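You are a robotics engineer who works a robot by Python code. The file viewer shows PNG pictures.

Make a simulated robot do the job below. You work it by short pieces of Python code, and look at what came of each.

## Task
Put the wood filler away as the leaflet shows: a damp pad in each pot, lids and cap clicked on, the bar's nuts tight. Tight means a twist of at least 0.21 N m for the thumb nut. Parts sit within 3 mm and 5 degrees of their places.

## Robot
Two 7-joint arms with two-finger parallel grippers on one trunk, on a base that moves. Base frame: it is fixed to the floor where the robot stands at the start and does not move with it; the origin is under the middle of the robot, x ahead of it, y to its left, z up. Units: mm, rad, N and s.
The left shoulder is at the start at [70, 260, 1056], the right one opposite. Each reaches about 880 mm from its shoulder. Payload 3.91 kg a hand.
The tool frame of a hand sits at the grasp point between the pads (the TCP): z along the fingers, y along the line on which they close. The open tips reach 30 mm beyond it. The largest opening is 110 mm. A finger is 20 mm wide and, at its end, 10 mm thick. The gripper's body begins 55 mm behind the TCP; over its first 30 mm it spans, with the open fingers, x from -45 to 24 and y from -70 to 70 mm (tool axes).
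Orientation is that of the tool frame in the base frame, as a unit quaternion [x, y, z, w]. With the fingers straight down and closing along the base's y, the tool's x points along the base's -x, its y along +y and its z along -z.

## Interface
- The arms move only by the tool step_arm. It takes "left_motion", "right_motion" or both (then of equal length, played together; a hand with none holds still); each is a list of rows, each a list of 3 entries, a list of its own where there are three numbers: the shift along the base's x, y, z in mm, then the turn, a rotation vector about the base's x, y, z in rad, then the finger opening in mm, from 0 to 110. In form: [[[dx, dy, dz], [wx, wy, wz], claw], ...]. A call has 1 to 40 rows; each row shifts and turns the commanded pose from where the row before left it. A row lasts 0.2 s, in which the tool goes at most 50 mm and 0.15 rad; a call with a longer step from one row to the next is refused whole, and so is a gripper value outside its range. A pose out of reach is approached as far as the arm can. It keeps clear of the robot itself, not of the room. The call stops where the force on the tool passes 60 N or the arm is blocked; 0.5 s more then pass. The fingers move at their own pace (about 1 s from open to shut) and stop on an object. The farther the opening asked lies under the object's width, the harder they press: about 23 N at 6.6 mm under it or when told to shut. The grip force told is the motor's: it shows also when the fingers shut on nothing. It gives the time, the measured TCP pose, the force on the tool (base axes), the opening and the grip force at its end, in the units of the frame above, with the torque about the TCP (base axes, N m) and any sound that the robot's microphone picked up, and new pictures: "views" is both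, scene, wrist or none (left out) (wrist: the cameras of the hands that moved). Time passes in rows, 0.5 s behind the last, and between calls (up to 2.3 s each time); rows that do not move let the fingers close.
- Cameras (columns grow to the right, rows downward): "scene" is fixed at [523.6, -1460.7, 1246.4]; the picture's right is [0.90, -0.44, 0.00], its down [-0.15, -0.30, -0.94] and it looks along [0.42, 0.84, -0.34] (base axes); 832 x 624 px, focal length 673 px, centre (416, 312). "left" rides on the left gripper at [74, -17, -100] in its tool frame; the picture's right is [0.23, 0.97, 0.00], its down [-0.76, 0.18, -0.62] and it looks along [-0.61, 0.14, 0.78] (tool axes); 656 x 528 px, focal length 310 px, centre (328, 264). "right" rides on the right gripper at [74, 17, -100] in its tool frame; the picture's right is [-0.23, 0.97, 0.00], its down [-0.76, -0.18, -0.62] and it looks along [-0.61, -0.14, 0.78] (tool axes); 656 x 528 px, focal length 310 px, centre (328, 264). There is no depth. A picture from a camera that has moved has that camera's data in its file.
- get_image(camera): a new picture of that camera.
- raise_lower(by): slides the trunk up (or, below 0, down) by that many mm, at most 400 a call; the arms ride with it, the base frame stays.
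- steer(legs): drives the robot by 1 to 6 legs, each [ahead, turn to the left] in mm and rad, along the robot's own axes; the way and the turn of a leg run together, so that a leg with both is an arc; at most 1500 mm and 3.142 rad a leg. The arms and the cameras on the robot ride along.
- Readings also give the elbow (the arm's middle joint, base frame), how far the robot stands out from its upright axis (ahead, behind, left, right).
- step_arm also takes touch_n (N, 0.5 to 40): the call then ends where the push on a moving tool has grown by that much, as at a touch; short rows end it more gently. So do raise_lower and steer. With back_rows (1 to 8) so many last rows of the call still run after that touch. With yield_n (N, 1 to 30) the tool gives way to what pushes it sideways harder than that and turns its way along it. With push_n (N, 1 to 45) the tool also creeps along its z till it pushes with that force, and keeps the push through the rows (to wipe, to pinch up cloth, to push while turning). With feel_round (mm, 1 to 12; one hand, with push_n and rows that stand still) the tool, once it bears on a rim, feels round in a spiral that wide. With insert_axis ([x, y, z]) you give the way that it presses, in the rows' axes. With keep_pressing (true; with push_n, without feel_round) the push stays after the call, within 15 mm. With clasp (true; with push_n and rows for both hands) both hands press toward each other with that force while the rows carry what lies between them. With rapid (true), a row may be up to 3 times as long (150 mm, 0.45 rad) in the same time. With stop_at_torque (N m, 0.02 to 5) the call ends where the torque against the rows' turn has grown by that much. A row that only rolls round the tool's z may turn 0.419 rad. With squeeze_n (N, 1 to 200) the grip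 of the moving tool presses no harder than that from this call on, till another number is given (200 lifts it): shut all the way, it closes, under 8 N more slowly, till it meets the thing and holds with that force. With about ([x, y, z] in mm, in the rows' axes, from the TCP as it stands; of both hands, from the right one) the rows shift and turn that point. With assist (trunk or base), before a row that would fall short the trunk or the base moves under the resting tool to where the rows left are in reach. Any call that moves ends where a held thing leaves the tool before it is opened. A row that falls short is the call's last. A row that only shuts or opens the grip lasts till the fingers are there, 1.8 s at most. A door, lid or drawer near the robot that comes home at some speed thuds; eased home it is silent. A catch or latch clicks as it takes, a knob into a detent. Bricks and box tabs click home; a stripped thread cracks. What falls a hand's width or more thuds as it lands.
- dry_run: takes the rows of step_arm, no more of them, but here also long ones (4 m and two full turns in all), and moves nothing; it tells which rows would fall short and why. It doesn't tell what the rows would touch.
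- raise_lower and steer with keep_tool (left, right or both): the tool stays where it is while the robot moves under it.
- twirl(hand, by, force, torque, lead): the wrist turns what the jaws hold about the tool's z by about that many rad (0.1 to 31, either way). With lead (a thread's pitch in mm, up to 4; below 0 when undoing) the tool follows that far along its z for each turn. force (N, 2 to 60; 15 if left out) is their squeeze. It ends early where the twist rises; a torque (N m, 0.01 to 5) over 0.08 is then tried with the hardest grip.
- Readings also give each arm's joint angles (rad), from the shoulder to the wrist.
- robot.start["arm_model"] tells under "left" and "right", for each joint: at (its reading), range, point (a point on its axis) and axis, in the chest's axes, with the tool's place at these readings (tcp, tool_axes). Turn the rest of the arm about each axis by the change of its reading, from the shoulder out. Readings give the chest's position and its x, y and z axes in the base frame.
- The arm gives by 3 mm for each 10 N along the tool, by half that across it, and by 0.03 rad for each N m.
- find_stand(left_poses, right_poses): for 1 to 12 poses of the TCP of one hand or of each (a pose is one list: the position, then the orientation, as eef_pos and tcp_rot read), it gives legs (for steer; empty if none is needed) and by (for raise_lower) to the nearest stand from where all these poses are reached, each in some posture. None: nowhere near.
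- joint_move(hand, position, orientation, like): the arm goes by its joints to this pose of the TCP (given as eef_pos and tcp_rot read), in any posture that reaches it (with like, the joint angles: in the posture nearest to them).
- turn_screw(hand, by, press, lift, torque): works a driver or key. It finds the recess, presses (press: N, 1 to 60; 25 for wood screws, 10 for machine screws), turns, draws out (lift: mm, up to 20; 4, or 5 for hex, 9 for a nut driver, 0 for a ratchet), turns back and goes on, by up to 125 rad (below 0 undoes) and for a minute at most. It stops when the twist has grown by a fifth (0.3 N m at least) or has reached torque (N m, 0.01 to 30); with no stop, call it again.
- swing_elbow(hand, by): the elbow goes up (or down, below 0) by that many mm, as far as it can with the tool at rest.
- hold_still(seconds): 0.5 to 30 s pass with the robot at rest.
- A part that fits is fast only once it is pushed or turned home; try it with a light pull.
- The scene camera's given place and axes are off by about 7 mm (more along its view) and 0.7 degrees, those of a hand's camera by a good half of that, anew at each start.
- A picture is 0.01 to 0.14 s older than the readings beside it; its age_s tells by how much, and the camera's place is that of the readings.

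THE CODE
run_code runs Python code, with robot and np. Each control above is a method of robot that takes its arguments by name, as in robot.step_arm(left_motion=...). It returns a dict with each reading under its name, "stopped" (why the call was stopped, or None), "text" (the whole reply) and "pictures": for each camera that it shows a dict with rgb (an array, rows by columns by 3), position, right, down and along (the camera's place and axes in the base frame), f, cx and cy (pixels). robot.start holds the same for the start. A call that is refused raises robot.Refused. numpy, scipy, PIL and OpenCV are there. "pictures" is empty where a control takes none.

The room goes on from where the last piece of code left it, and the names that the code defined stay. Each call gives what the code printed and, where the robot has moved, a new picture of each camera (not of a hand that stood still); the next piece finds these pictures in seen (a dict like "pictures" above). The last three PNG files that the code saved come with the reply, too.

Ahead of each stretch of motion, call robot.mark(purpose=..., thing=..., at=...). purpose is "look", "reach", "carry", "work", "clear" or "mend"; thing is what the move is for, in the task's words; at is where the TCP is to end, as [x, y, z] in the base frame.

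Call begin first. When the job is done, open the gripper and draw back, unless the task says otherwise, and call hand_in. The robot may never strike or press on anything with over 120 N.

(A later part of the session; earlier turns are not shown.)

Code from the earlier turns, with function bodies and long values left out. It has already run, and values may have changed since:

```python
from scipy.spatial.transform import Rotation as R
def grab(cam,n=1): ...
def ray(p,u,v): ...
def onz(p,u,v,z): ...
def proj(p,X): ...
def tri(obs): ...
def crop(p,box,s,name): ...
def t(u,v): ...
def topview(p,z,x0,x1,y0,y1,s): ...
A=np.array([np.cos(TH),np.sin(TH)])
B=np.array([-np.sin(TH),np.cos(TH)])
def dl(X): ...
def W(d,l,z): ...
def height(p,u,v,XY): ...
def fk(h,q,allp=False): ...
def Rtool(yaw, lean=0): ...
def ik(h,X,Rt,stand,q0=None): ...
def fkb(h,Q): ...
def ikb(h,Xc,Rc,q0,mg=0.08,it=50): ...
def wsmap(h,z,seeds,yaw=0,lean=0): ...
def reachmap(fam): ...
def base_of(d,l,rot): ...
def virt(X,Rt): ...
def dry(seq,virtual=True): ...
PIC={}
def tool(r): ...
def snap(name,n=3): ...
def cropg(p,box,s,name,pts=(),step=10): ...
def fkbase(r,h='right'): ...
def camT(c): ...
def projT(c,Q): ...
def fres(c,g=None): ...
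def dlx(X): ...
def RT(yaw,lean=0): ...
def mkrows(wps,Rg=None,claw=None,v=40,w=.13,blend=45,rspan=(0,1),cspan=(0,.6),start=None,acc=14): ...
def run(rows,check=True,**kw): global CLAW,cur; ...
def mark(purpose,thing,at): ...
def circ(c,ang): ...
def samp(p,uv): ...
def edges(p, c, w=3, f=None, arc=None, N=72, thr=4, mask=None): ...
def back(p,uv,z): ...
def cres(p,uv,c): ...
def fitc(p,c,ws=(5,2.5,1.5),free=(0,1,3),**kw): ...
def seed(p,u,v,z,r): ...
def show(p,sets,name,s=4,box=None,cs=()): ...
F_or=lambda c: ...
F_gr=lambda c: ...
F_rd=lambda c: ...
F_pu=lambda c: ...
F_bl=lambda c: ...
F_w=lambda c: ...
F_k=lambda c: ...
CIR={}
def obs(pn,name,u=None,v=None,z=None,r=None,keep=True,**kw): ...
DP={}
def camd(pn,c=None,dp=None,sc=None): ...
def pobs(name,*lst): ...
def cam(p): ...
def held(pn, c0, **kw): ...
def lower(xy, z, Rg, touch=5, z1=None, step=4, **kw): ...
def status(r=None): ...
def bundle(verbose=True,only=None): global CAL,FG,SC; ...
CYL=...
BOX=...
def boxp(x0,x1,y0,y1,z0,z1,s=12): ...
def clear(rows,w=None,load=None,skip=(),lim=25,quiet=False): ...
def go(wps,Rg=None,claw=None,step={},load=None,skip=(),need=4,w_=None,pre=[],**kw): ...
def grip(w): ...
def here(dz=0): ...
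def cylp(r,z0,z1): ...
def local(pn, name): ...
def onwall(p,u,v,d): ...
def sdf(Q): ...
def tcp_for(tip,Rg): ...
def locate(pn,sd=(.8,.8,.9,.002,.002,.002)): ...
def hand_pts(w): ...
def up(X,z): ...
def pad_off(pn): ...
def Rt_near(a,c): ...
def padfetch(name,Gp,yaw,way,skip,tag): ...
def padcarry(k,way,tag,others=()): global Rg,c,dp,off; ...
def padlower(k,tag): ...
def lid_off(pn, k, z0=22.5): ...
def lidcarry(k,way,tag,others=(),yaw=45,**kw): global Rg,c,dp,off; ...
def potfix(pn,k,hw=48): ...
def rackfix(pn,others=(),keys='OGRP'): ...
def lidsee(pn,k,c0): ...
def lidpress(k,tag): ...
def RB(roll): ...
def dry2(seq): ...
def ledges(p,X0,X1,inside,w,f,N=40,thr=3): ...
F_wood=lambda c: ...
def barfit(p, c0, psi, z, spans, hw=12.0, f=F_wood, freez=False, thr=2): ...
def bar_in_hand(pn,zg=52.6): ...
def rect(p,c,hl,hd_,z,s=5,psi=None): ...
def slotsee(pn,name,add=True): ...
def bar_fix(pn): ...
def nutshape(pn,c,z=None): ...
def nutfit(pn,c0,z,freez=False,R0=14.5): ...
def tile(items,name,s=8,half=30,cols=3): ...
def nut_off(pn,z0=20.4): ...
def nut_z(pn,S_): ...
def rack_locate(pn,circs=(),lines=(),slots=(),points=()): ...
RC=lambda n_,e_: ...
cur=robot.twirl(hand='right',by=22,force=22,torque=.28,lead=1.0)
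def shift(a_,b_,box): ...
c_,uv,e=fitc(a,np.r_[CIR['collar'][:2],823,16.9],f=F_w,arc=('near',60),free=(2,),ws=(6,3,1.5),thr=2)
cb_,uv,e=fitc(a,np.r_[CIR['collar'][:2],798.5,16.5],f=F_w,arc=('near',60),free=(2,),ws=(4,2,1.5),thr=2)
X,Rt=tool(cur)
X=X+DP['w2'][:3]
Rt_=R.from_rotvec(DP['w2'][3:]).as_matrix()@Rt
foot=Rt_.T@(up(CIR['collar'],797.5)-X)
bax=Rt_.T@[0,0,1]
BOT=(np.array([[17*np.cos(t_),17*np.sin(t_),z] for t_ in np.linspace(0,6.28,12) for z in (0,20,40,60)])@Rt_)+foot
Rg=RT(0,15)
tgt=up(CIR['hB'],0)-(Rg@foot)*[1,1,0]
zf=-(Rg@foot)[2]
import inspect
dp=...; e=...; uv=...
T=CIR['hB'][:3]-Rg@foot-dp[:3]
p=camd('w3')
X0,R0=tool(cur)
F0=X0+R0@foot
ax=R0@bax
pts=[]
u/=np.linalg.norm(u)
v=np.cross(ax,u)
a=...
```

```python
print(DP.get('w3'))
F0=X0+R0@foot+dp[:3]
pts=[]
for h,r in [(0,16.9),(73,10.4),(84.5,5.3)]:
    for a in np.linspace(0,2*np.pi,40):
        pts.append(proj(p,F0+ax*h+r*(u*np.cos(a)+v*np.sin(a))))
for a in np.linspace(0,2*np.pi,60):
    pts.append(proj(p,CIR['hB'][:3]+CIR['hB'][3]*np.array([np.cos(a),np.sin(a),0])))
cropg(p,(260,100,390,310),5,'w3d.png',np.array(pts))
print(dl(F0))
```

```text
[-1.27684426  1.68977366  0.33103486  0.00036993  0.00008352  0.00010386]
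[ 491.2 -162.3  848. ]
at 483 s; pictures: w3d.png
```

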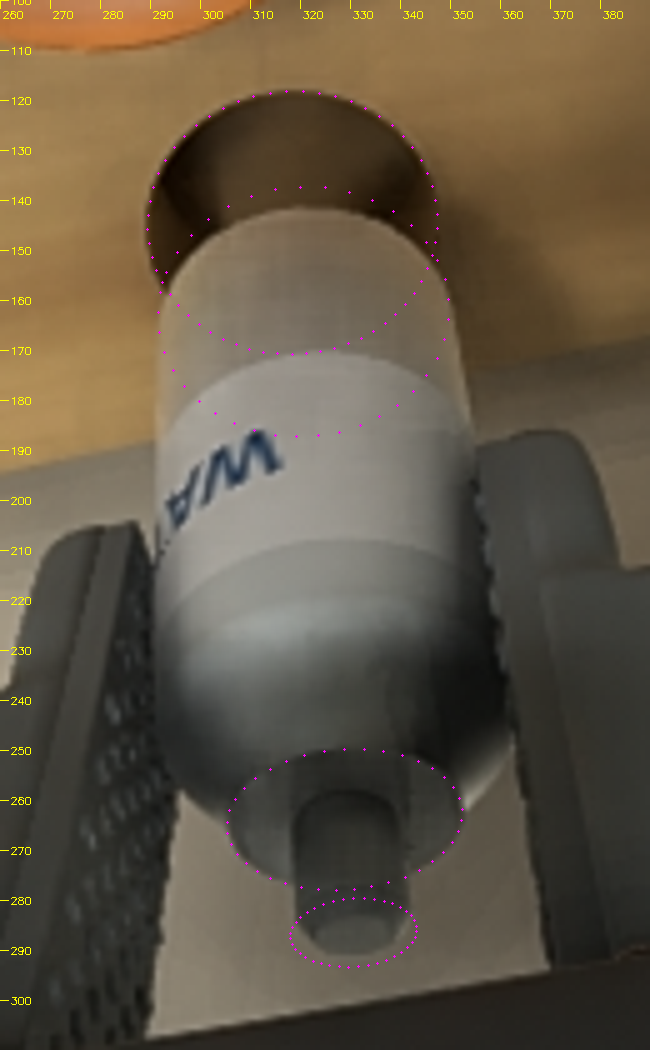

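```python
mark('carry','water bottle',up(T,881))
lower(T,876,Rg,touch=4,z1=905)
status()
snap('w4')
```

```text
t 485.8 tcp [ 483.4 -165.2  877.3] yaw -0.3 zax [ 0.266 -0.001 -0.964] F [-0.4, 0.8, -1.2]  M [-0.01, 0.03, -0.02] w 32.3 ff 23.0 q [-0.874, 2.007, 0.145, 1.038, -0.845, 0.38, 2.658] elb [ 204.9 -262.7 1209.3] cz 1128.3 STOP stopped in row 11 (right hand): the force on the tool changed by as much as was asked; the commanded pose now lies on the row's line, as far along as the tool g 
t 485.8 tcp [ 483.4 -165.2  877.3] yaw -0.3 zax [ 0.266 -0.001 -0.964] F [-0.4, 0.8, -1.2]  M [-0.01, 0.03, -0.02] w 32.3 ff 23.0 q [-0.874, 2.007, 0.145, 1.038, -0.845, 0.38, 2.658] elb [ 204.9 -262.7 1209.3] cz 1128.3 STOP stopped in row 11 (right hand): the force on the tool changed by as much as was asked; the commanded pose now lies on the row's line, as far along as the tool g
at 486 s; pictures: scene, right
```

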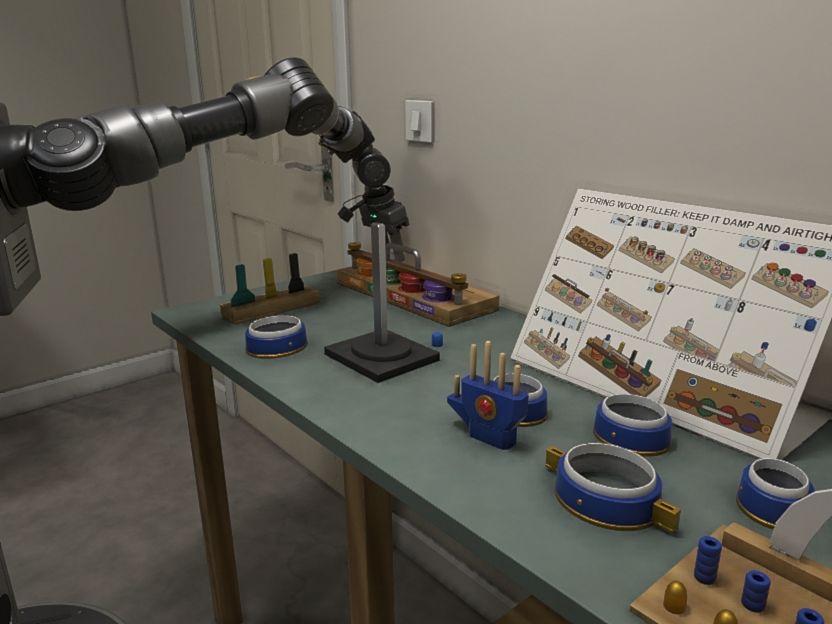

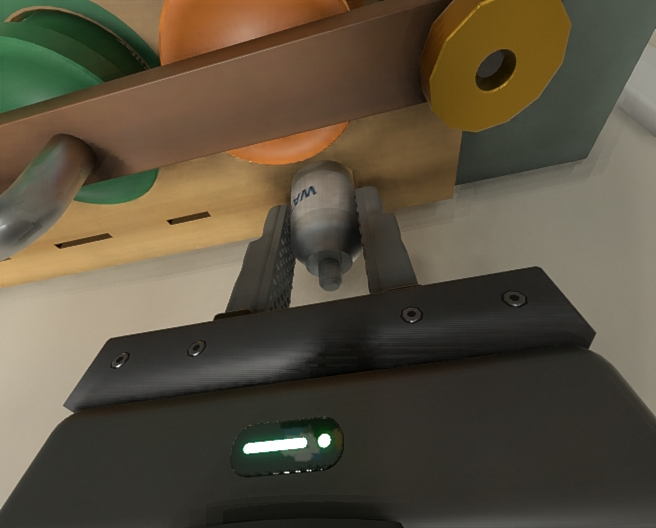

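```python
import traceback
dp4,uv=rack_locate('w4',lines=[(95.89,-10,60,'n'),(184.7,50,90,'e')],slots=['slot1','slot2'])
X0,R0=tool(cur)
print('foot now',dl(X0+R0@foot+dp4[:3]), R0@bax)
print(CIR['cap'],dl(CIR['cap'][:3]))
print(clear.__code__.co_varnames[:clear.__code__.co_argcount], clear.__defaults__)
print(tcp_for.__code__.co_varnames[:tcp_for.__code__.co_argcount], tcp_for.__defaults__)
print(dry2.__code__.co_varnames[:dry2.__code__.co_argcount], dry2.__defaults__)
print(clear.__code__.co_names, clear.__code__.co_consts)
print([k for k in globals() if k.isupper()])
```

```text
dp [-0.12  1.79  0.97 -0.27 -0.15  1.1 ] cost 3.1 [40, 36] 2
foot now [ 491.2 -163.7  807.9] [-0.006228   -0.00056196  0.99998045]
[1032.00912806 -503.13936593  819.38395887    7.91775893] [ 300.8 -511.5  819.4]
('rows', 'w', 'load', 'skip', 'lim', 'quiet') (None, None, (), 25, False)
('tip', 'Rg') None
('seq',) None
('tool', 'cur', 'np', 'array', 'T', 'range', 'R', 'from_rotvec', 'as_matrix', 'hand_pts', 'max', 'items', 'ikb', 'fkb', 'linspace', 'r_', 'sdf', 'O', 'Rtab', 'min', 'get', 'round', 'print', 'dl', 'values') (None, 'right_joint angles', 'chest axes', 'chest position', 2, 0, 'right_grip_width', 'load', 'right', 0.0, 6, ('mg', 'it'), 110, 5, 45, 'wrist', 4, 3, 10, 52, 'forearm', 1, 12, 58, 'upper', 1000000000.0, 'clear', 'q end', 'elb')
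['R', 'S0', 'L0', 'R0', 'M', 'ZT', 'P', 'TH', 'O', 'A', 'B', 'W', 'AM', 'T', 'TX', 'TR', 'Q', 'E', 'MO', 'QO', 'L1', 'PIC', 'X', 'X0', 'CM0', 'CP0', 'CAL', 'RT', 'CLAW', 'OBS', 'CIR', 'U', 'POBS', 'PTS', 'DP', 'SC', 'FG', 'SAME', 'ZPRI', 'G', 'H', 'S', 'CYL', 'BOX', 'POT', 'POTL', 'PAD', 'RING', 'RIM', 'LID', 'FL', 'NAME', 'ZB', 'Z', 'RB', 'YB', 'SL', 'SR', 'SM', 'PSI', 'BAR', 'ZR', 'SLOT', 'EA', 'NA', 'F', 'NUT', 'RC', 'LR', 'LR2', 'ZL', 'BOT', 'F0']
at 486 s; pictures: none, as the robot has not moved
```

```python
mark('clear','water bottle',here(0))
grip(48)
status()
snap('w5')
CYL['bottle']=(491,-163,17,894)
CYL['cap']=(300.8,-511.5,10,819.4)
capX=CIR['cap'][:3].copy()
for yaw in [-90,-70,-55,-40,40,55,70,90]:
    Rg_=RT(yaw,15)
    G_=capX.copy(); G_[2]=812
    Tc=G_-Rg_@np.array([0,0,26.9])
    wps=[here(45),up(here(0),975),W(400,-330,1000),up(Tc,930),Tc]
    try:
        rows=mkrows(wps,Rg_,40,rspan=(0.2,0.8))
        print('yaw',yaw,dl(Tc),len(rows))
        clear(rows,skip=['cap','bottle'])
    except Exception as e: print(yaw,e)
```

```text
t 486.6 tcp [ 482.9 -163.8  878.5] yaw -0.3 zax [ 0.266 -0.003 -0.964] F [-1.2, 0.3, -0.1] [0.3, -0.2, -0.11] M [-0.02, 0.02, -0.01] w 47.3 ff 0.1 q [-0.876, 2.007, 0.147, 1.042, -0.845, 0.379, 2.66] elb [ 204.9 -262.7 1209.3] cz 1128.3  
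t 486.6 tcp [ 482.9 -163.8  878.5] yaw -0.3 zax [ 0.266 -0.003 -0.964] F [-1.2, 0.3, -0.1] [0.3, -0.2, -0.11] M [-0.02, 0.02, -0.01] w 47.3 ff 0.1 q [-0.876, 2.007, 0.147, 1.042, -0.845, 0.379, 2.66] elb [ 204.9 -262.7 1209.3] cz 1128.3  
yaw -90 [ 300.8 -504.5  838. ] 22
clear {('fing', 'rack'): 23, ('fing', 'base'): 9, ('body', 'post'): 16, ('body', 'wall'): 24, ('body', 'handle'): 23, ('body', 'switch'): 23, ('wrist', 'switch'): 23} q end [ 1.72  1.68 -2.13  0.44 -1.47  0.17  3.  ] elb [ 169.2 -420.7 1110.1]
yaw -70 [ 298.4 -504.9  838. ] 18
clear {('fing', 'rack'): 24, ('fing', 'base'): 6, ('body', 'post'): 4, ('body', 'wall'): 24, ('body', 'handle'): 24, ('body', 'switch'): 23, ('wrist', 'switch'): 24, ('forearm', 'post'): 25} q end [ 1.67  2.1  -1.71  1.26 -1.47 -0.23  3.  ] elb [  71.4 -541.1 1107.6]
yaw -55 [ 296.8 -505.8  838. ] 17
clear {('fing', 'rack'): 25, ('fing', 'base'): 7, ('body', 'post'): -1, ('body', 'wall'): 24, ('body', 'handle'): 24, ('body', 'switch'): 25, ('wrist', 'post'): 18, ('wrist', 'switch'): 23, ('forearm', 'post'): 11} q end [ 1.63  2.16 -1.68  1.53 -1.47 -0.28  3.  ] elb [  50.9 -557.  1114.2]
yaw -40 [ 295.5 -507.   838. ] 17
clear {('fing', 'rack'): 25, ('fing', 'base'): 9, ('body', 'post'): 13, ('body', 'wall'): 24, ('body', 'handle'): 24, ('body', 'switch'): 25, ('wrist', 'post'): 4, ('wrist', 'switch'): 23, ('forearm', 'post'): -3} q end [ 1.16  2.18 -1.71  1.67 -1.01 -0.07  2.92] elb [  51.9 -547.9 1201.1]
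yaw 40 [ 295.5 -516.   838. ] 17
clear {('fing', 'rack'): 25, ('fing', 'base'): 9, ('body', 'post'): -2, ('body', 'wall'): 24, ('body', 'handle'): 24, ('body', 'switch'): 25, ('cam', 'post'): -2, ('wrist', 'post'): 19, ('wrist', 'switch'): 23, ('forearm', 'post'): 8} q end [ 1.2   2.26 -1.82  1.52 -0.78  0.32  1.37] elb [  24.1 -566.8 1199.1]
yaw 55 [ 296.8 -517.2  838. ] 17
clear {('fing', 'rack'): 25, ('fing', 'base'): 7, ('body', 'post'): 5, ('body', 'wall'): 24, ('body', 'handle'): 24, ('body', 'switch'): 25, ('cam', 'post'): 16, ('wrist', 'switch'): 23, ('forearm', 'post'): 21} q end [ 1.16  2.22 -1.84  1.45 -0.75  0.44  1.11] elb [  36.  -558.3 1203.3]
yaw 70 [ 298.4 -518.   838. ] 18
clear {('fing', 'rack'): 24, ('fing', 'base'): 6, ('body', 'post'): 15, ('body', 'wall'): 24, ('body', 'handle'): 24, ('body', 'switch'): 23, ('wrist', 'switch'): 24} q end [ 1.09  2.18 -1.86  1.38 -0.72  0.57  0.86] elb [  52.3 -545.6 1208.9]
yaw 90 [ 300.8 -518.4  838. ] 23
clear {('fing', 'rack'): 23, ('fing', 'base'): 9, ('body', 'post'): 18, ('body', 'wall'): 24, ('body', 'handle'): 23, ('body', 'switch'): 23, ('wrist', 'switch'): 23} q end [ 0.96  2.1  -1.88  1.3  -0.64  0.72  0.56] elb [  78.  -522.5 1216.5]
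at 487 s; pictures: scene, right
```

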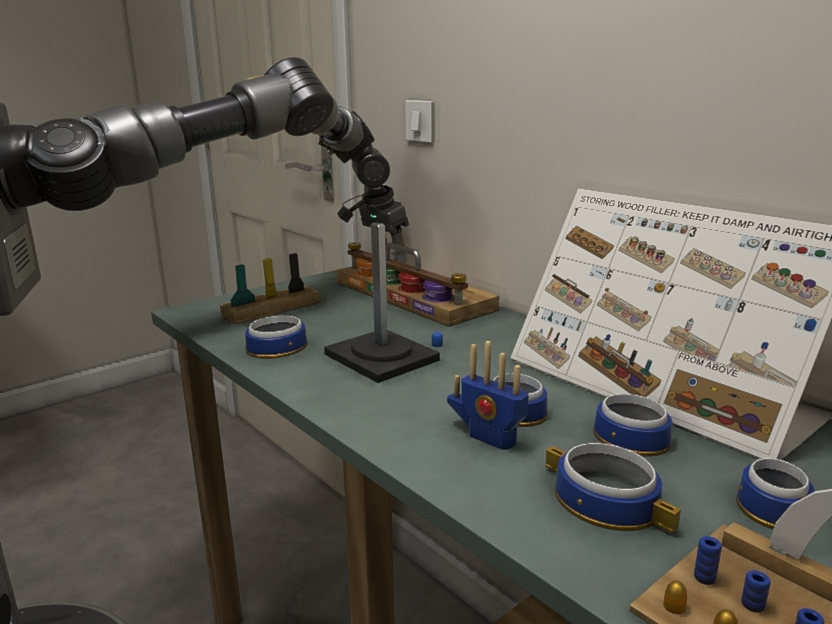

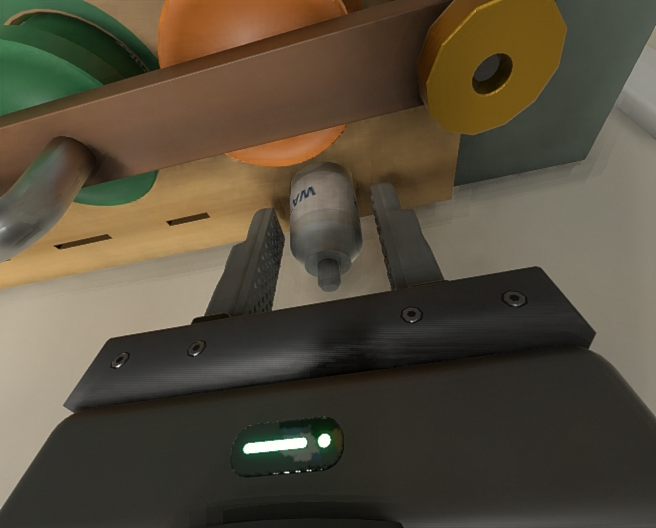

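```python
Rg=RT(90,15)
G_=capX.copy(); G_[2]=812
Tc=G_-Rg@np.array([0,0,26.9])
mark('reach','blue cap',Tc)
wps=[here(50),up(here(0),975),W(400,-330,1000),up(Tc,945),up(Tc,878)]
go(wps,Rg,claw=36,skip=['cap','bottle'],rspan=(0.17,0.85),cspan=(0.3,0.8))
snap('c1')
```

```text
clear {('fing', 'rack'): 23, ('body', 'post'): 18, ('body', 'wall'): 24, ('body', 'handle'): 23, ('body', 'switch'): 20, ('wrist', 'switch'): 22} q end [ 0.87  2.16 -1.76  1.32 -0.7   0.77  0.55] elb [  69.3 -520.8 1242.1]
t 490.9 tcp [ 301.7 -517.6  877.6] yaw 90.3 zax [-0.003  0.256 -0.967] F [-0.5, -0.3, 0.7]  M [0.02, 0.0, -0.02] w 35.6 ff 0.2 q [0.838, 2.152, -1.772, 1.328, -0.646, 0.775, 0.578] elb [  71.6 -519.  1245.7] cz 1129.4
at 491 s; pictures: scene, right
```

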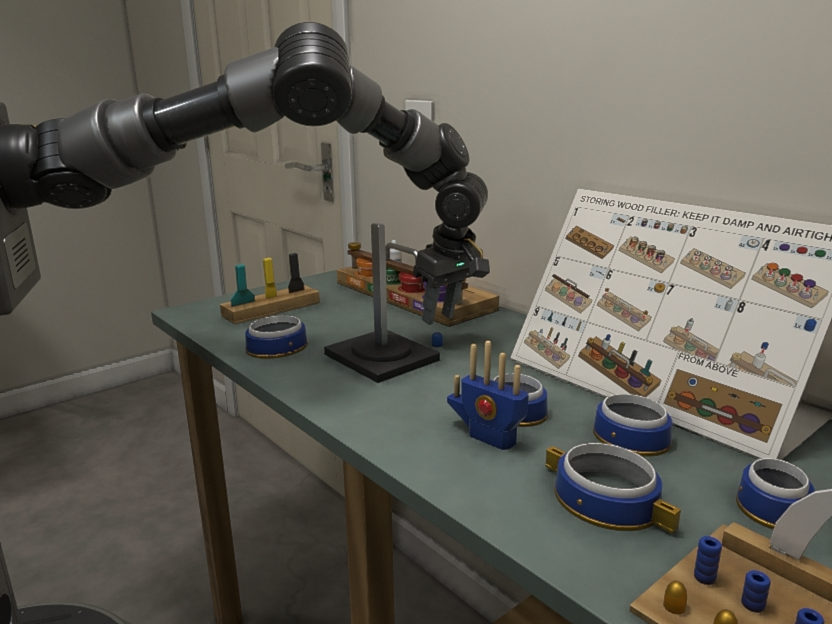

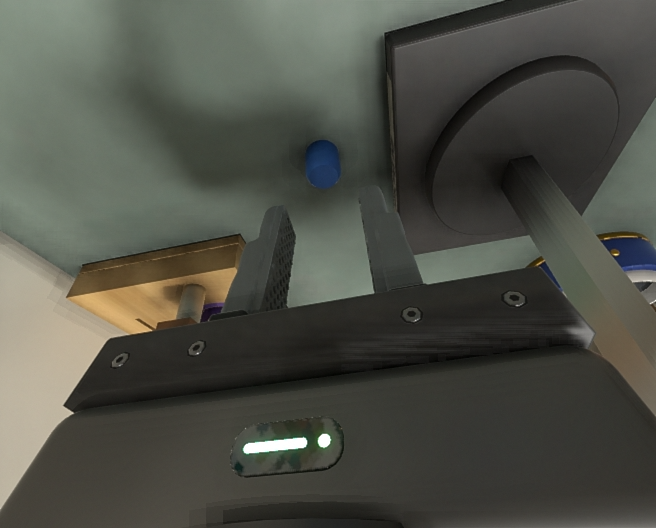

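```python
p=camd('c1')
def ringpts(p,C,r,n=48,ax=np.array([0,0,1.])):
    u=np.cross(ax,[1,0,0]);u/=np.linalg.norm(u);v=np.cross(ax,u)
    return np.array([proj(p,np.array(C)+r*(u*np.cos(a)+v*np.sin(a))) for a in np.linspace(0,2*np.pi,n,endpoint=False)])
pts=np.vstack([ringpts(p,capX,7.9),ringpts(p,up(capX,797),10)])
cropg(p,(290,125,360,205),12,'c1c.png',pts)
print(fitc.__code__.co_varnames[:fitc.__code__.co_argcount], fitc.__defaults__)
```

```text
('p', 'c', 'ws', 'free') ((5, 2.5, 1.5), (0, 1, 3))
at 491 s; pictures: c1c.png
```

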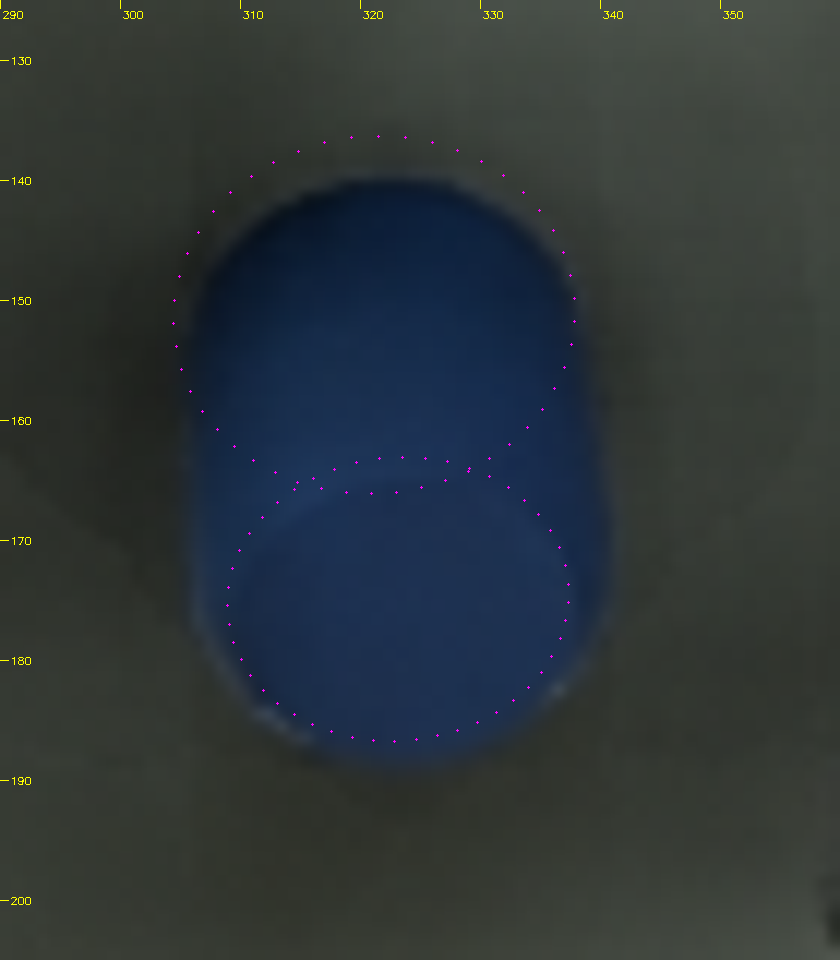

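```python
from scipy.optimize import least_squares
from scipy.spatial import ConvexHull
from scipy import ndimage
import cv2
def contour(p,box,f,level=None,scale=6,seed=None):
    img=p['rgb'].astype(float)
    x0,y0,x1,y1=box
    F=f(img)[y0:y1,x0:x1]
    Fb=cv2.resize(F,None,fx=scale,fy=scale,interpolation=cv2.INTER_CUBIC)
    m=(Fb>level).astype(np.uint8)
    cs,_=cv2.findContours(m,cv2.RETR_EXTERNAL,cv2.CHAIN_APPROX_NONE)
    c=max(cs,key=cv2.contourArea)[:,0,:].astype(float)
    return np.c_[(c[:,0]+0.5)/scale+x0,(c[:,1]+0.5)/scale+y0]
def hulld(P2,Q):
    h=ConvexHull(P2)
    return (Q@h.equations[:,:2].T+h.equations[:,2]).max(1)
fb=lambda im:(im[...,2]-im[...,0])/(im.sum(-1)+30)
img=p['rgb'].astype(float)
print(fb(img)[175,323],fb(img)[150,323],fb(img)[175,300],fb(img)[135,323], fb(img)[175,300:346].round(2))
print(fb(img)[134:194,323].round(2))
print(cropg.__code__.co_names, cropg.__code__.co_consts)
```

```text
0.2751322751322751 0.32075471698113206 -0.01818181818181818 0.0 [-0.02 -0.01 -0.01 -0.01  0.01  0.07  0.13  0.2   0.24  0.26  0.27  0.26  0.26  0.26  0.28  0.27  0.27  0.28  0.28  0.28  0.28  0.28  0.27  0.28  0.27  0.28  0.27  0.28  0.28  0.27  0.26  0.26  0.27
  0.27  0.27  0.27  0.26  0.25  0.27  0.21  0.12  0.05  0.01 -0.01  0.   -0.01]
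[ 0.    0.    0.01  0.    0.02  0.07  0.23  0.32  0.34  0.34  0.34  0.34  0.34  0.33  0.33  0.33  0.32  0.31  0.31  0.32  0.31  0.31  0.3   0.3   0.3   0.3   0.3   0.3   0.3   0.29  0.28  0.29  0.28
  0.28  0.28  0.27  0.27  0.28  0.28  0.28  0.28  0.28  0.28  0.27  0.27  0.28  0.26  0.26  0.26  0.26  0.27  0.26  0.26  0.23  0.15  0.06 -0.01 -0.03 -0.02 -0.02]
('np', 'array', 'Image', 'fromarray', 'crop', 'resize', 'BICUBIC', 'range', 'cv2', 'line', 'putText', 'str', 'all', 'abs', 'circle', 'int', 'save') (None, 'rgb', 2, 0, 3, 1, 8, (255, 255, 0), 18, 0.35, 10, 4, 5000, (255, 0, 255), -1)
at 491 s; pictures: none, as the robot has not moved
```

```python
import types
for k,v in list(globals().items()):
    if isinstance(v,types.FunctionType) and v.__code__.co_filename==proj.__code__.co_filename or (isinstance(v,types.FunctionType) and k in ['proj','back','fitc']):
        pass
fs=[k for k,v in globals().items() if isinstance(v,types.FunctionType)]
print(fs)
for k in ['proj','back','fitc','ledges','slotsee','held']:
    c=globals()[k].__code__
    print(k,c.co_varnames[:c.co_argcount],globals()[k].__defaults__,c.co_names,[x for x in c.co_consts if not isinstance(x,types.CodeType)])
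print(proj(p,np.array(p['position'])+100*np.array(p['along'])),p['f'],p['cx'],p['cy'])
```

```text
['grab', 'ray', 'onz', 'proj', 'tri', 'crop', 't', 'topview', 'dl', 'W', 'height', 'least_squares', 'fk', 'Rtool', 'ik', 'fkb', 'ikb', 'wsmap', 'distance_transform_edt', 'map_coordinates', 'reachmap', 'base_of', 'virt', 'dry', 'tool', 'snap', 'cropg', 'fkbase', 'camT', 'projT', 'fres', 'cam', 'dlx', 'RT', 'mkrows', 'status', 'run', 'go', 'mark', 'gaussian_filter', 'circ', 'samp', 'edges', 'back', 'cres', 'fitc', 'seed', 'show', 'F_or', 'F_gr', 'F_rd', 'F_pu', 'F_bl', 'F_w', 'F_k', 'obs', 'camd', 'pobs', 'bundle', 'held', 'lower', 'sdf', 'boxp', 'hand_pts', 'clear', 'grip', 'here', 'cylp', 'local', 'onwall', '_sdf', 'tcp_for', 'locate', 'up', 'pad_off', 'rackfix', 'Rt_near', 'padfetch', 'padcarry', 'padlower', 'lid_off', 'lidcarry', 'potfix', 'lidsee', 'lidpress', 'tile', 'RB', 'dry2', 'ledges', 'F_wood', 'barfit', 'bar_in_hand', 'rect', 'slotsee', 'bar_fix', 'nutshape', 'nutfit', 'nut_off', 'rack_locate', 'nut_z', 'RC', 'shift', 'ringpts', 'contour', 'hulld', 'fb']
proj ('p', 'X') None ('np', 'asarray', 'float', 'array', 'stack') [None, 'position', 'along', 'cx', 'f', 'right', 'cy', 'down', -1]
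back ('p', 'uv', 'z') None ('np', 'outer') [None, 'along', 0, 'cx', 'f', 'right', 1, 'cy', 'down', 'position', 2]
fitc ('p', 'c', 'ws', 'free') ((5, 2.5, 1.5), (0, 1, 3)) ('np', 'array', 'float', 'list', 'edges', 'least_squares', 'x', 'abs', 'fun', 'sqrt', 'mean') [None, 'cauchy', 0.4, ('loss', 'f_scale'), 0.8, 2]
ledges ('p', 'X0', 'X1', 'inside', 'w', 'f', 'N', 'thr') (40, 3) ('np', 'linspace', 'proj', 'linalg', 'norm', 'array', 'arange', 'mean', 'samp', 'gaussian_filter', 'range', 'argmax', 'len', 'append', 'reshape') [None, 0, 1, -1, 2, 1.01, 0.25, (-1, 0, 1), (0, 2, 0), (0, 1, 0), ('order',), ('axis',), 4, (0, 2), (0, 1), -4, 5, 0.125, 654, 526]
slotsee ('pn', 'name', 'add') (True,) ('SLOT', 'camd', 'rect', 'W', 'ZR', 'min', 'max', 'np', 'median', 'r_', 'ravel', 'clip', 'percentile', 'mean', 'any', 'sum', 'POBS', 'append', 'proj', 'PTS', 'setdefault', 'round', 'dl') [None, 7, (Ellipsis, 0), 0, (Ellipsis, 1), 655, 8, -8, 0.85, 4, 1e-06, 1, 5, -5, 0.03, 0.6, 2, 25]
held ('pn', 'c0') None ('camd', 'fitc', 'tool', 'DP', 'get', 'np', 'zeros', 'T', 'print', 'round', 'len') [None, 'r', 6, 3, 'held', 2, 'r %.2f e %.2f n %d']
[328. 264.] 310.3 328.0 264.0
at 491 s; pictures: none, as the robot has not moved
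```

```python
c=samp.__code__; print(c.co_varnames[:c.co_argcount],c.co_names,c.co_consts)
print(PIC['c1'].keys())
Q=contour(p,(295,128,355,200),fb,0.14)
Q=Q[::4]
def capmodel(C,ax,r,h,ch=2.0):
    return np.vstack([ringpts(p,C,r,64,ax),ringpts(p,C+ax*(h-ch),r,64,ax),ringpts(p,C+ax*h,r-ch,64,ax)])
Zax=np.array([0,0,1.])
for off in [0,-0.5]:
  for z0 in [797,798]:
    f_=lambda x:hulld(capmodel(np.array([x[0],x[1],z0]),Zax,x[2],x[3]),Q+off)
    s=least_squares(f_,[capX[0],capX[1],9.7,21],loss='cauchy',f_scale=0.4)
    print(off,z0,dl(np.r_[s.x[:2],z0]),s.x[2:].round(2),np.sqrt(np.mean(s.fun**2)))
```

```text
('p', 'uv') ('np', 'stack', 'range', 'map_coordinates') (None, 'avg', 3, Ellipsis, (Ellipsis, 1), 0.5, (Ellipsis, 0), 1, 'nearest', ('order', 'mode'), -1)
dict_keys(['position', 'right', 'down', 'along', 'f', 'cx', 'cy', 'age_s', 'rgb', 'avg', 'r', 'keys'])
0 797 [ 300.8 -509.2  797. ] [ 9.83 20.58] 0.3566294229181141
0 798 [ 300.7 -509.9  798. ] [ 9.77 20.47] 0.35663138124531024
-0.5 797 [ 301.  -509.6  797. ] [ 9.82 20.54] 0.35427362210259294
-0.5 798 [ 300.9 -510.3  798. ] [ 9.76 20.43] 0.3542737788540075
at 491 s; pictures: none, as the robot has not moved
```

```python
G_=W(300.8,-510.0,810)
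Tc=G_-Rg@np.array([0,0,27.4])
print(dl(Tc))
mark('reach','blue cap',Tc)
lower(Tc,Tc[2],Rg,touch=4,z1=846)
grip(0)
snap('c2')
```

```text
[ 300.8 -517.1  836.5]
t 493.6 tcp [ 300.7 -518.   836.5] yaw 89.9 zax [ 0.     0.253 -0.967] F [0.0, -0.3, -0.3]  M [0.0, 0.03, 0.02] w 35.6 ff 0.0 q [0.937, 2.103, -1.888, 1.309, -0.602, 0.721, 0.59] elb [  81.2 -524.1 1220.8] cz 1129.4  
t 494.4 tcp [ 301.1 -518.9  836.8] yaw 89.9 zax [ 0.     0.253 -0.967] F [-0.4, -0.1, 0.3] [0.26, -0.24, 0.21] M [-0.02, 0.01, -0.02] w 18.2 ff 23.1 q [0.935, 2.103, -1.887, 1.307, -0.604, 0.724, 0.59] elb [  80.7 -519.3 1220.9] cz 1129.4
at 494 s; pictures: scene, right
```

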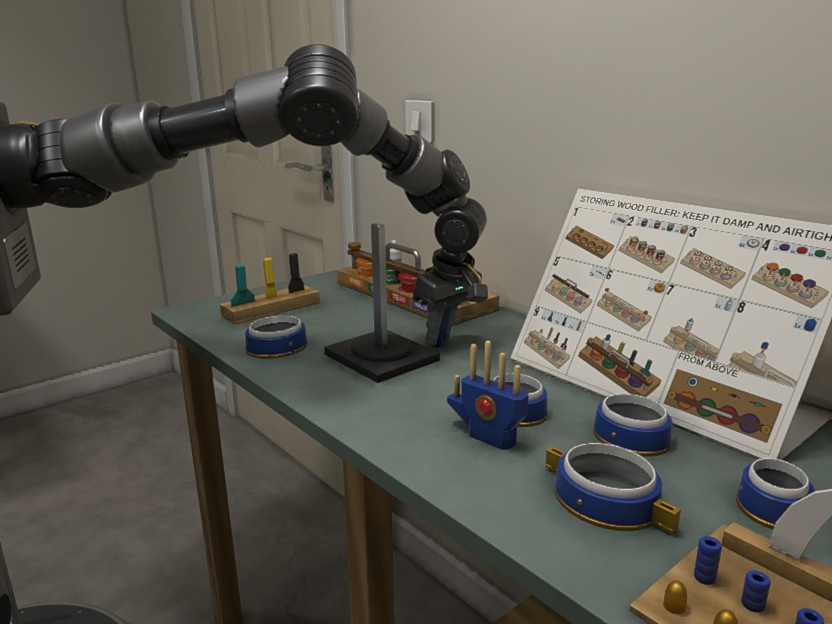

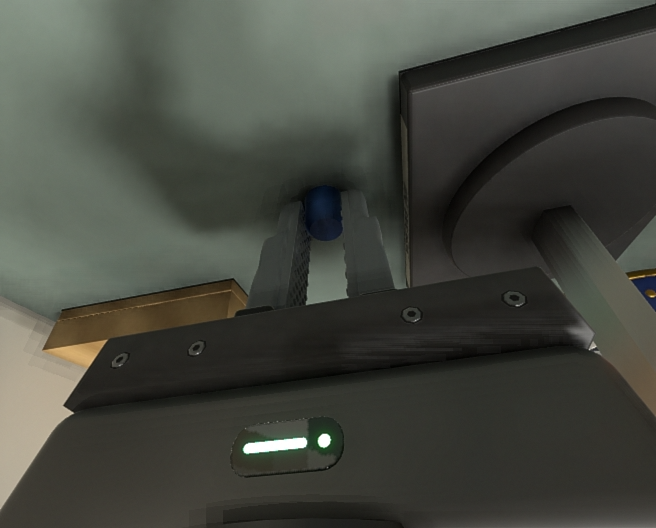

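```python
p=camd('c2')
Q=contour(p,(295,175,355,250),fb,0.14)[::3]
Qs=Q[((Q[:,1]<197)&(Q[:,0]>309)&(Q[:,0]<339))|((Q[:,1]>232)&(Q[:,0]>312)&(Q[:,0]<340))]
X0,R0=tool(cur)
for z0 in [796.5,797.5,798.5]:
    f_=lambda x:hulld(capmodel(np.array([x[0],x[1],z0]),Zax,9.8,x[2]),Qs)
    s=least_squares(f_,[G_[0],G_[1],20.5],loss='cauchy',f_scale=0.4)
    C=np.r_[s.x[:2],z0]
    print(z0,dl(C),s.x[2:].round(2),np.sqrt(np.mean(s.fun**2)).round(2),'tool',(R0.T@(C-X0)).round(2))
    if z0==797.5: Cc=C; hh=s.x[2]
cropg(p,(280,170,370,260),10,'c2c.png',np.vstack([capmodel(Cc,Zax,9.8,hh)]))
# bottle in w5
dp5,uv=rack_locate('w5',lines=[(95.89,-10,60,'n'),(184.7,50,90,'e')],slots=['slot1','slot2'])
p5=camd('w5')
Bf=up(CIR['hB'][:3],807.9)
pts=np.vstack([ringpts(p5,up(Bf,807.9+73),10.4),ringpts(p5,up(Bf,807.9+84.5),5.3),ringpts(p5,up(Bf,830.2),17.8)])
cropg(p5,(280,150,380,300),7,'w5c.png',pts)
```

```text
796.5 [ 301.3 -510.6  796.5] [20.49] 0.52 tool [ 2.2  -0.19 41.08]
797.5 [ 301.2 -511.4  797.5] [20.19] 0.53 tool [ 2.7  -0.05 39.92]
798.5 [ 301.  -512.2  798.5] [19.89] 0.54 tool [ 3.21  0.1  38.75]
dp [-0.29  1.27 -0.42 -0.16 -0.15  1.77] cost 5.5 [40, 36] 2
at 494 s; pictures: c2c.png, w5c.png
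```

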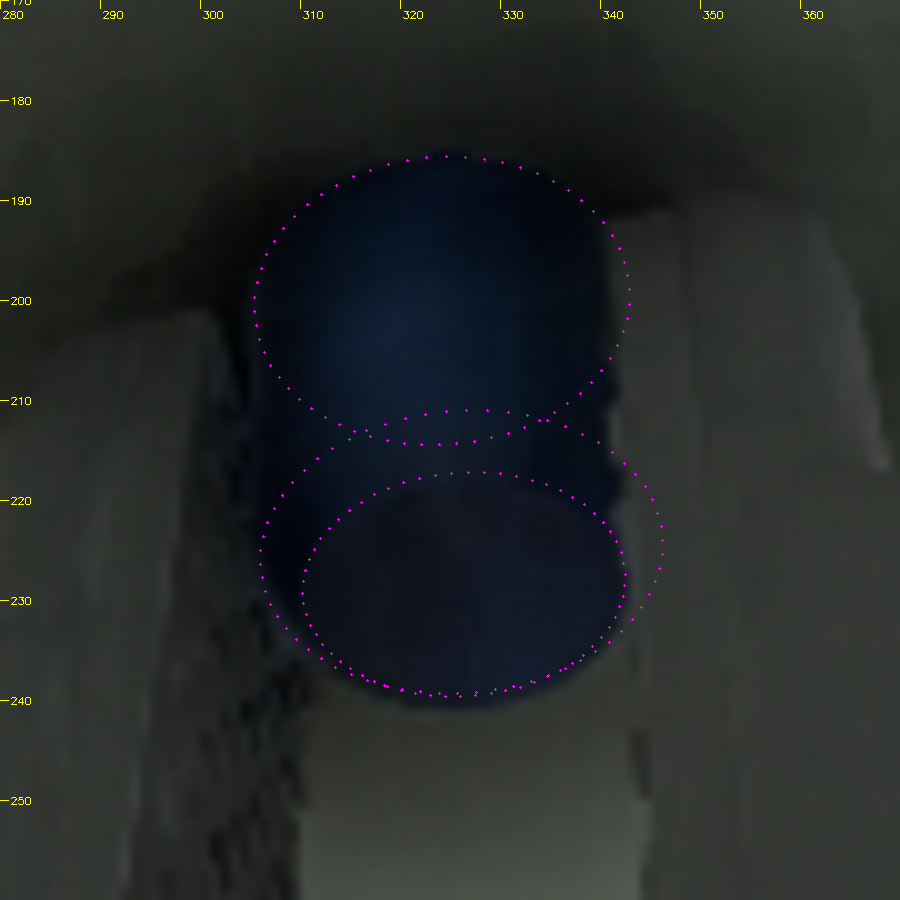

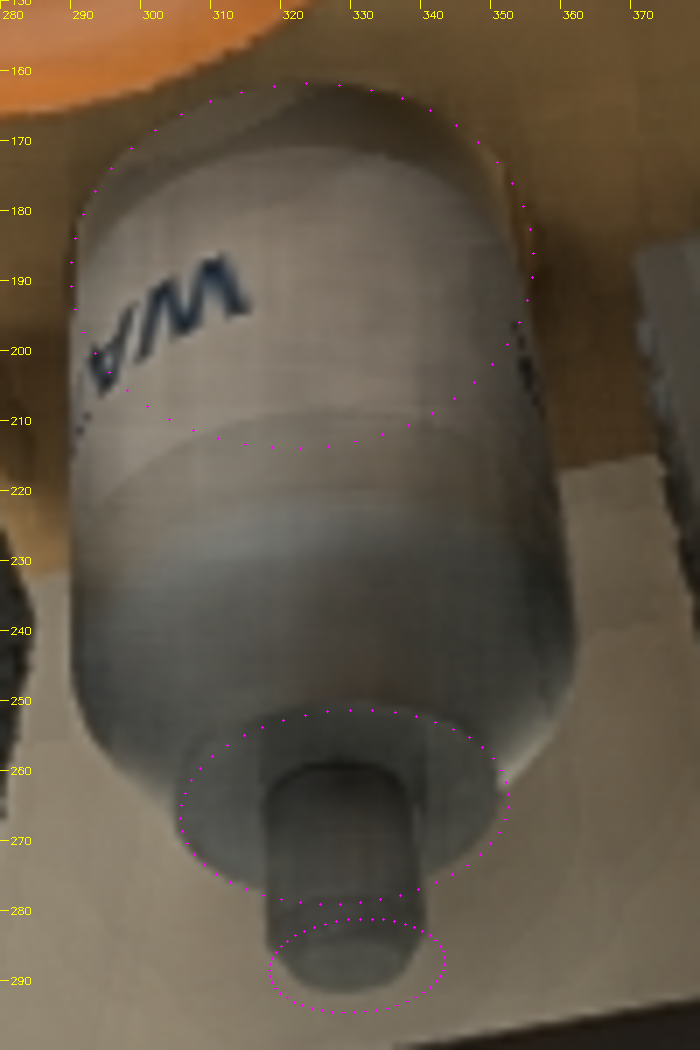

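```python
capb=np.array([2.5,-0.1,40.2]); capax=R0.T@Zax
Rg=RT(0,15)
print(Rg@capax)
N=CIR['hB'][:3].copy()
Tn=up(N,907)-Rg@capb-np.array([-0.6,1.6,0])
print(dl(Tn))
del CYL['cap']
mark('carry','blue cap',up(Tn,921))
wps=[here(60),up(here(0),950),W(400,-335,1000),up(Tn,985),Tn]
go(wps,Rg,claw=0,load=cylp(capb,10,20) if False else None,rspan=(0.17,0.85),skip=['bottle'])
snap('c3')
```

```text
[-0.00568875 -0.00116127  0.99998314]
[ 483.1 -164.4  946.5]
clear {('fing', 'base'): 20, ('body', 'post'): 18, ('body', 'wall'): 24, ('body', 'switch'): 15, ('wrist', 'switch'): 18} q end [-0.73  2.04  0.16  0.99 -1.03  0.42  2.54] elb [ 195.6 -267.1 1239.4]
t 498.9 tcp [ 482.5 -163.1  946.6] yaw 0.0 zax [ 0.262  0.    -0.965] F [0.0, 0.1, -0.6]  M [0.0, 0.0, 0.01] w 18.2 ff 22.8 q [-0.714, 2.044, 0.131, 1.009, -1.018, 0.419, 2.552] elb [ 194.5 -265.8 1240.4] cz 1129.1
at 499 s; pictures: scene, right
```

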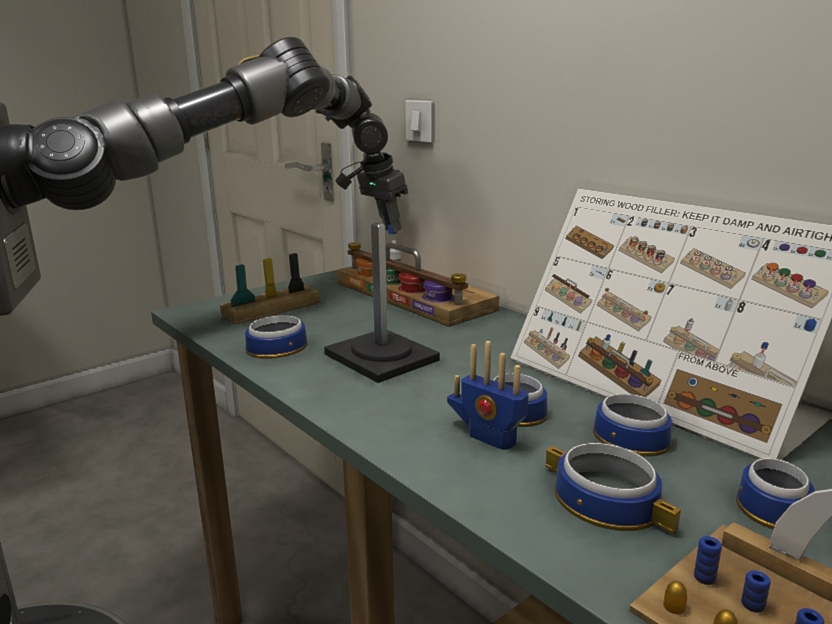

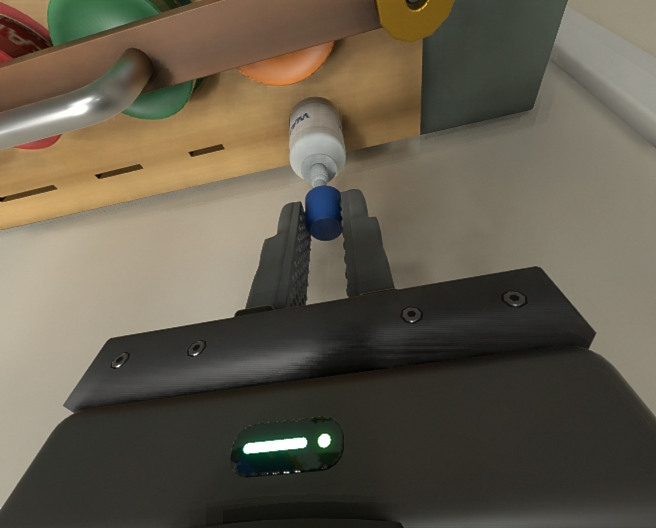

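```python
dp,uv=rack_locate('c3',circs=[(CIR['hB'],dict(f=F_k,arc=('near',50)))],lines=[(95.89,-100,80,'n'),(184.7,30,90,'e')],slots=['slot1','slot2','slot3'])
p=camd('c3'); X0,R0=tool(cur)
Cb=X0+R0@capb+dp[:3]
print('cap bottom',dl(Cb),R0@capax)
pts=np.vstack([ringpts(p,up(N,881),10.4),ringpts(p,up(N,881),4.7,24),ringpts(p,up(N,892),3.3,24),ringpts(p,up(N,830.2),17.8),capmodel(Cb,R0@capax,9.8,20.5)])
cropg(p,(275,90,365,250),8,'c3c.png',pts)
cropg(p,(290,140,350,200),16,'c3d.png',np.zeros((1,2)))
```

```text
dp [-0.09  2.02  0.13 -0.54  0.08  0.11] cost 6.4 [19, 40, 36] 2
cap bottom [ 490.5 -161.1  907.3] [-0.00870371 -0.00237234  0.99995931]
at 499 s; pictures: c3c.png, c3d.png
```

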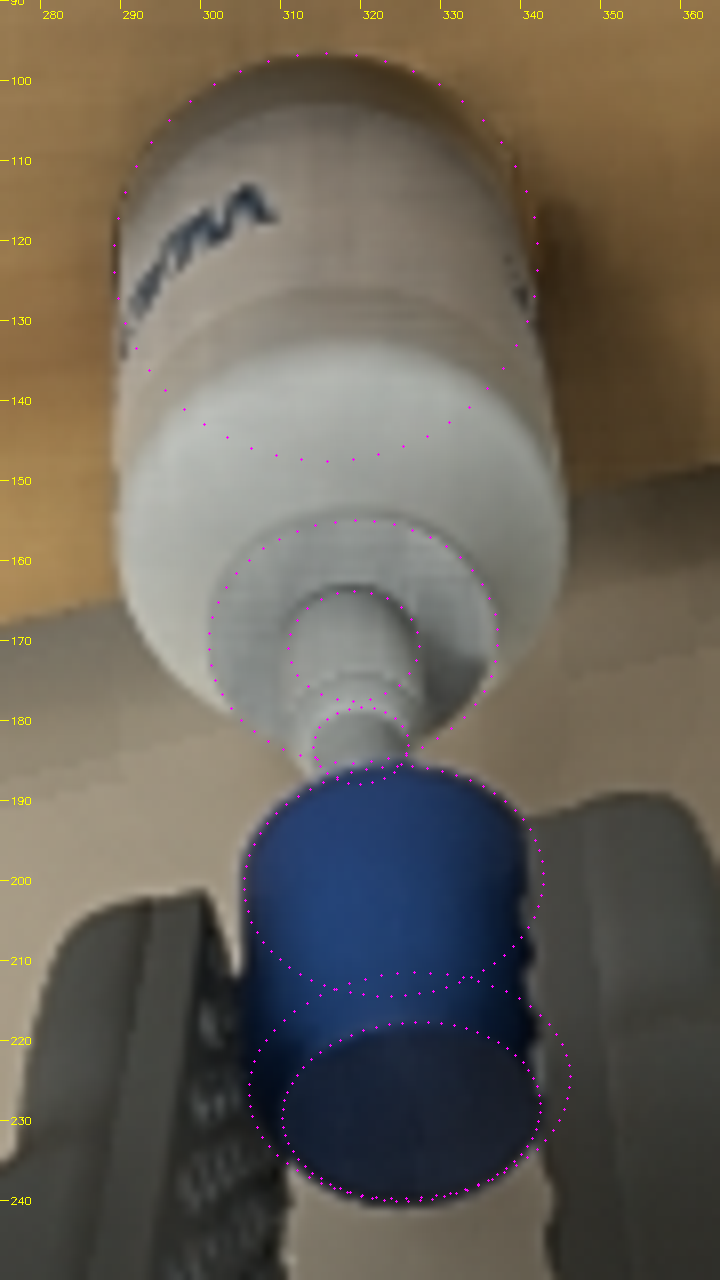

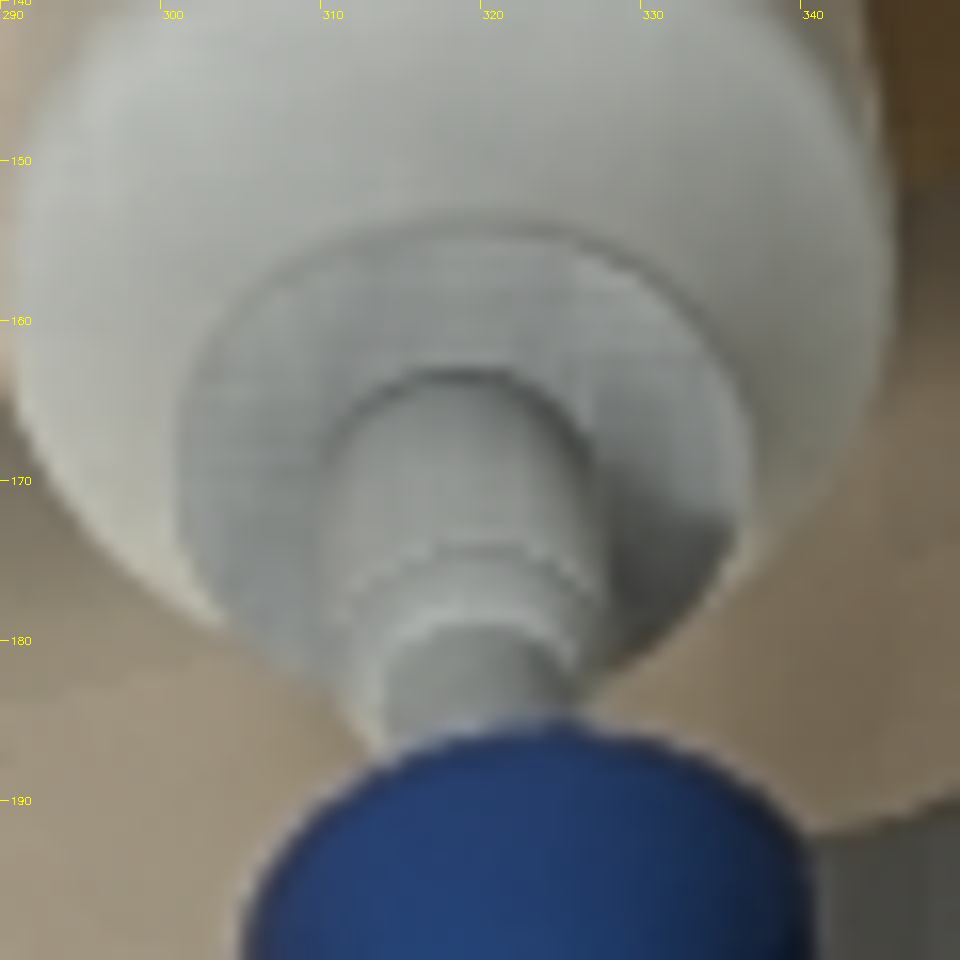

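```python
Nn=W(490.9,-163.0,881)
Tn=Nn-Rg@capb-dp[:3]
print(dl(Tn))
mark('work','blue cap',Tn)
lower(Tn,Tn[2]-6,Rg,touch=9,z1=936,step=3)
print(cur['text'][-900:])
snap('c4')
```

```text
[ 483.  -164.9  920.3]
t 502.0 tcp [ 482.9 -164.3  919.5] yaw 0.1 zax [ 0.27   0.002 -0.963] F [-0.8, -0.5, 2.7]  M [-0.02, -0.04, -0.01] w 18.2 ff 23.1 q [-0.763, 2.012, 0.154, 1.028, -0.969, 0.379, 2.574] elb [ 200.2 -271.5 1226.4] cz 1128.3 STOP stopped in row 11 (right hand): the force on the tool changed by as much as was asked; the commanded pose now lies on the row's line, as far along as the tool g 
ngles: [2.674, -0.154, -2.557, 1.365, -0.476, 1.272, -3.007]
left_elbow: [110.4, -93.0, 1447.5]
right_eef_pos: [1120.7, -121.3, 919.5]
right_tcp_rot: [-0.127, 0.983, 0.018, 0.135]
right_wrist_force: [-0.8, -0.5, 2.7]
right_moment: [-0.02, -0.04, -0.01]
right_grip_width: 18.2
right_finger_force: 23.1
right_joint angles: [-0.763, 2.012, 0.154, 1.028, -0.969, 0.379, 2.574]
right_elbow: [874.2, -296.3, 1226.4]
right joints allow a turn about the tool's z of: [0.524, -6.283]
trunk travel left (down, up): [-639.0, 301.0]
robot x, y, heading: [238.1, -382.9, 1.381]
stands out: [570.0, 284.0, 325.0, 843.0]
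chest position: [241.8, -384.0, 1128.3]
chest axes: [[0.1909, 0.9816, 0.0001], [-0.9816, 0.1909, -0.0003], [-0.0003, -0.0001, 1.0]]
stopped in row 11 (right hand): the force on the tool changed by as much as was asked; the commanded pose now lies on the row's line, as far along as the tool got
at 502 s; pictures: scene, right
```

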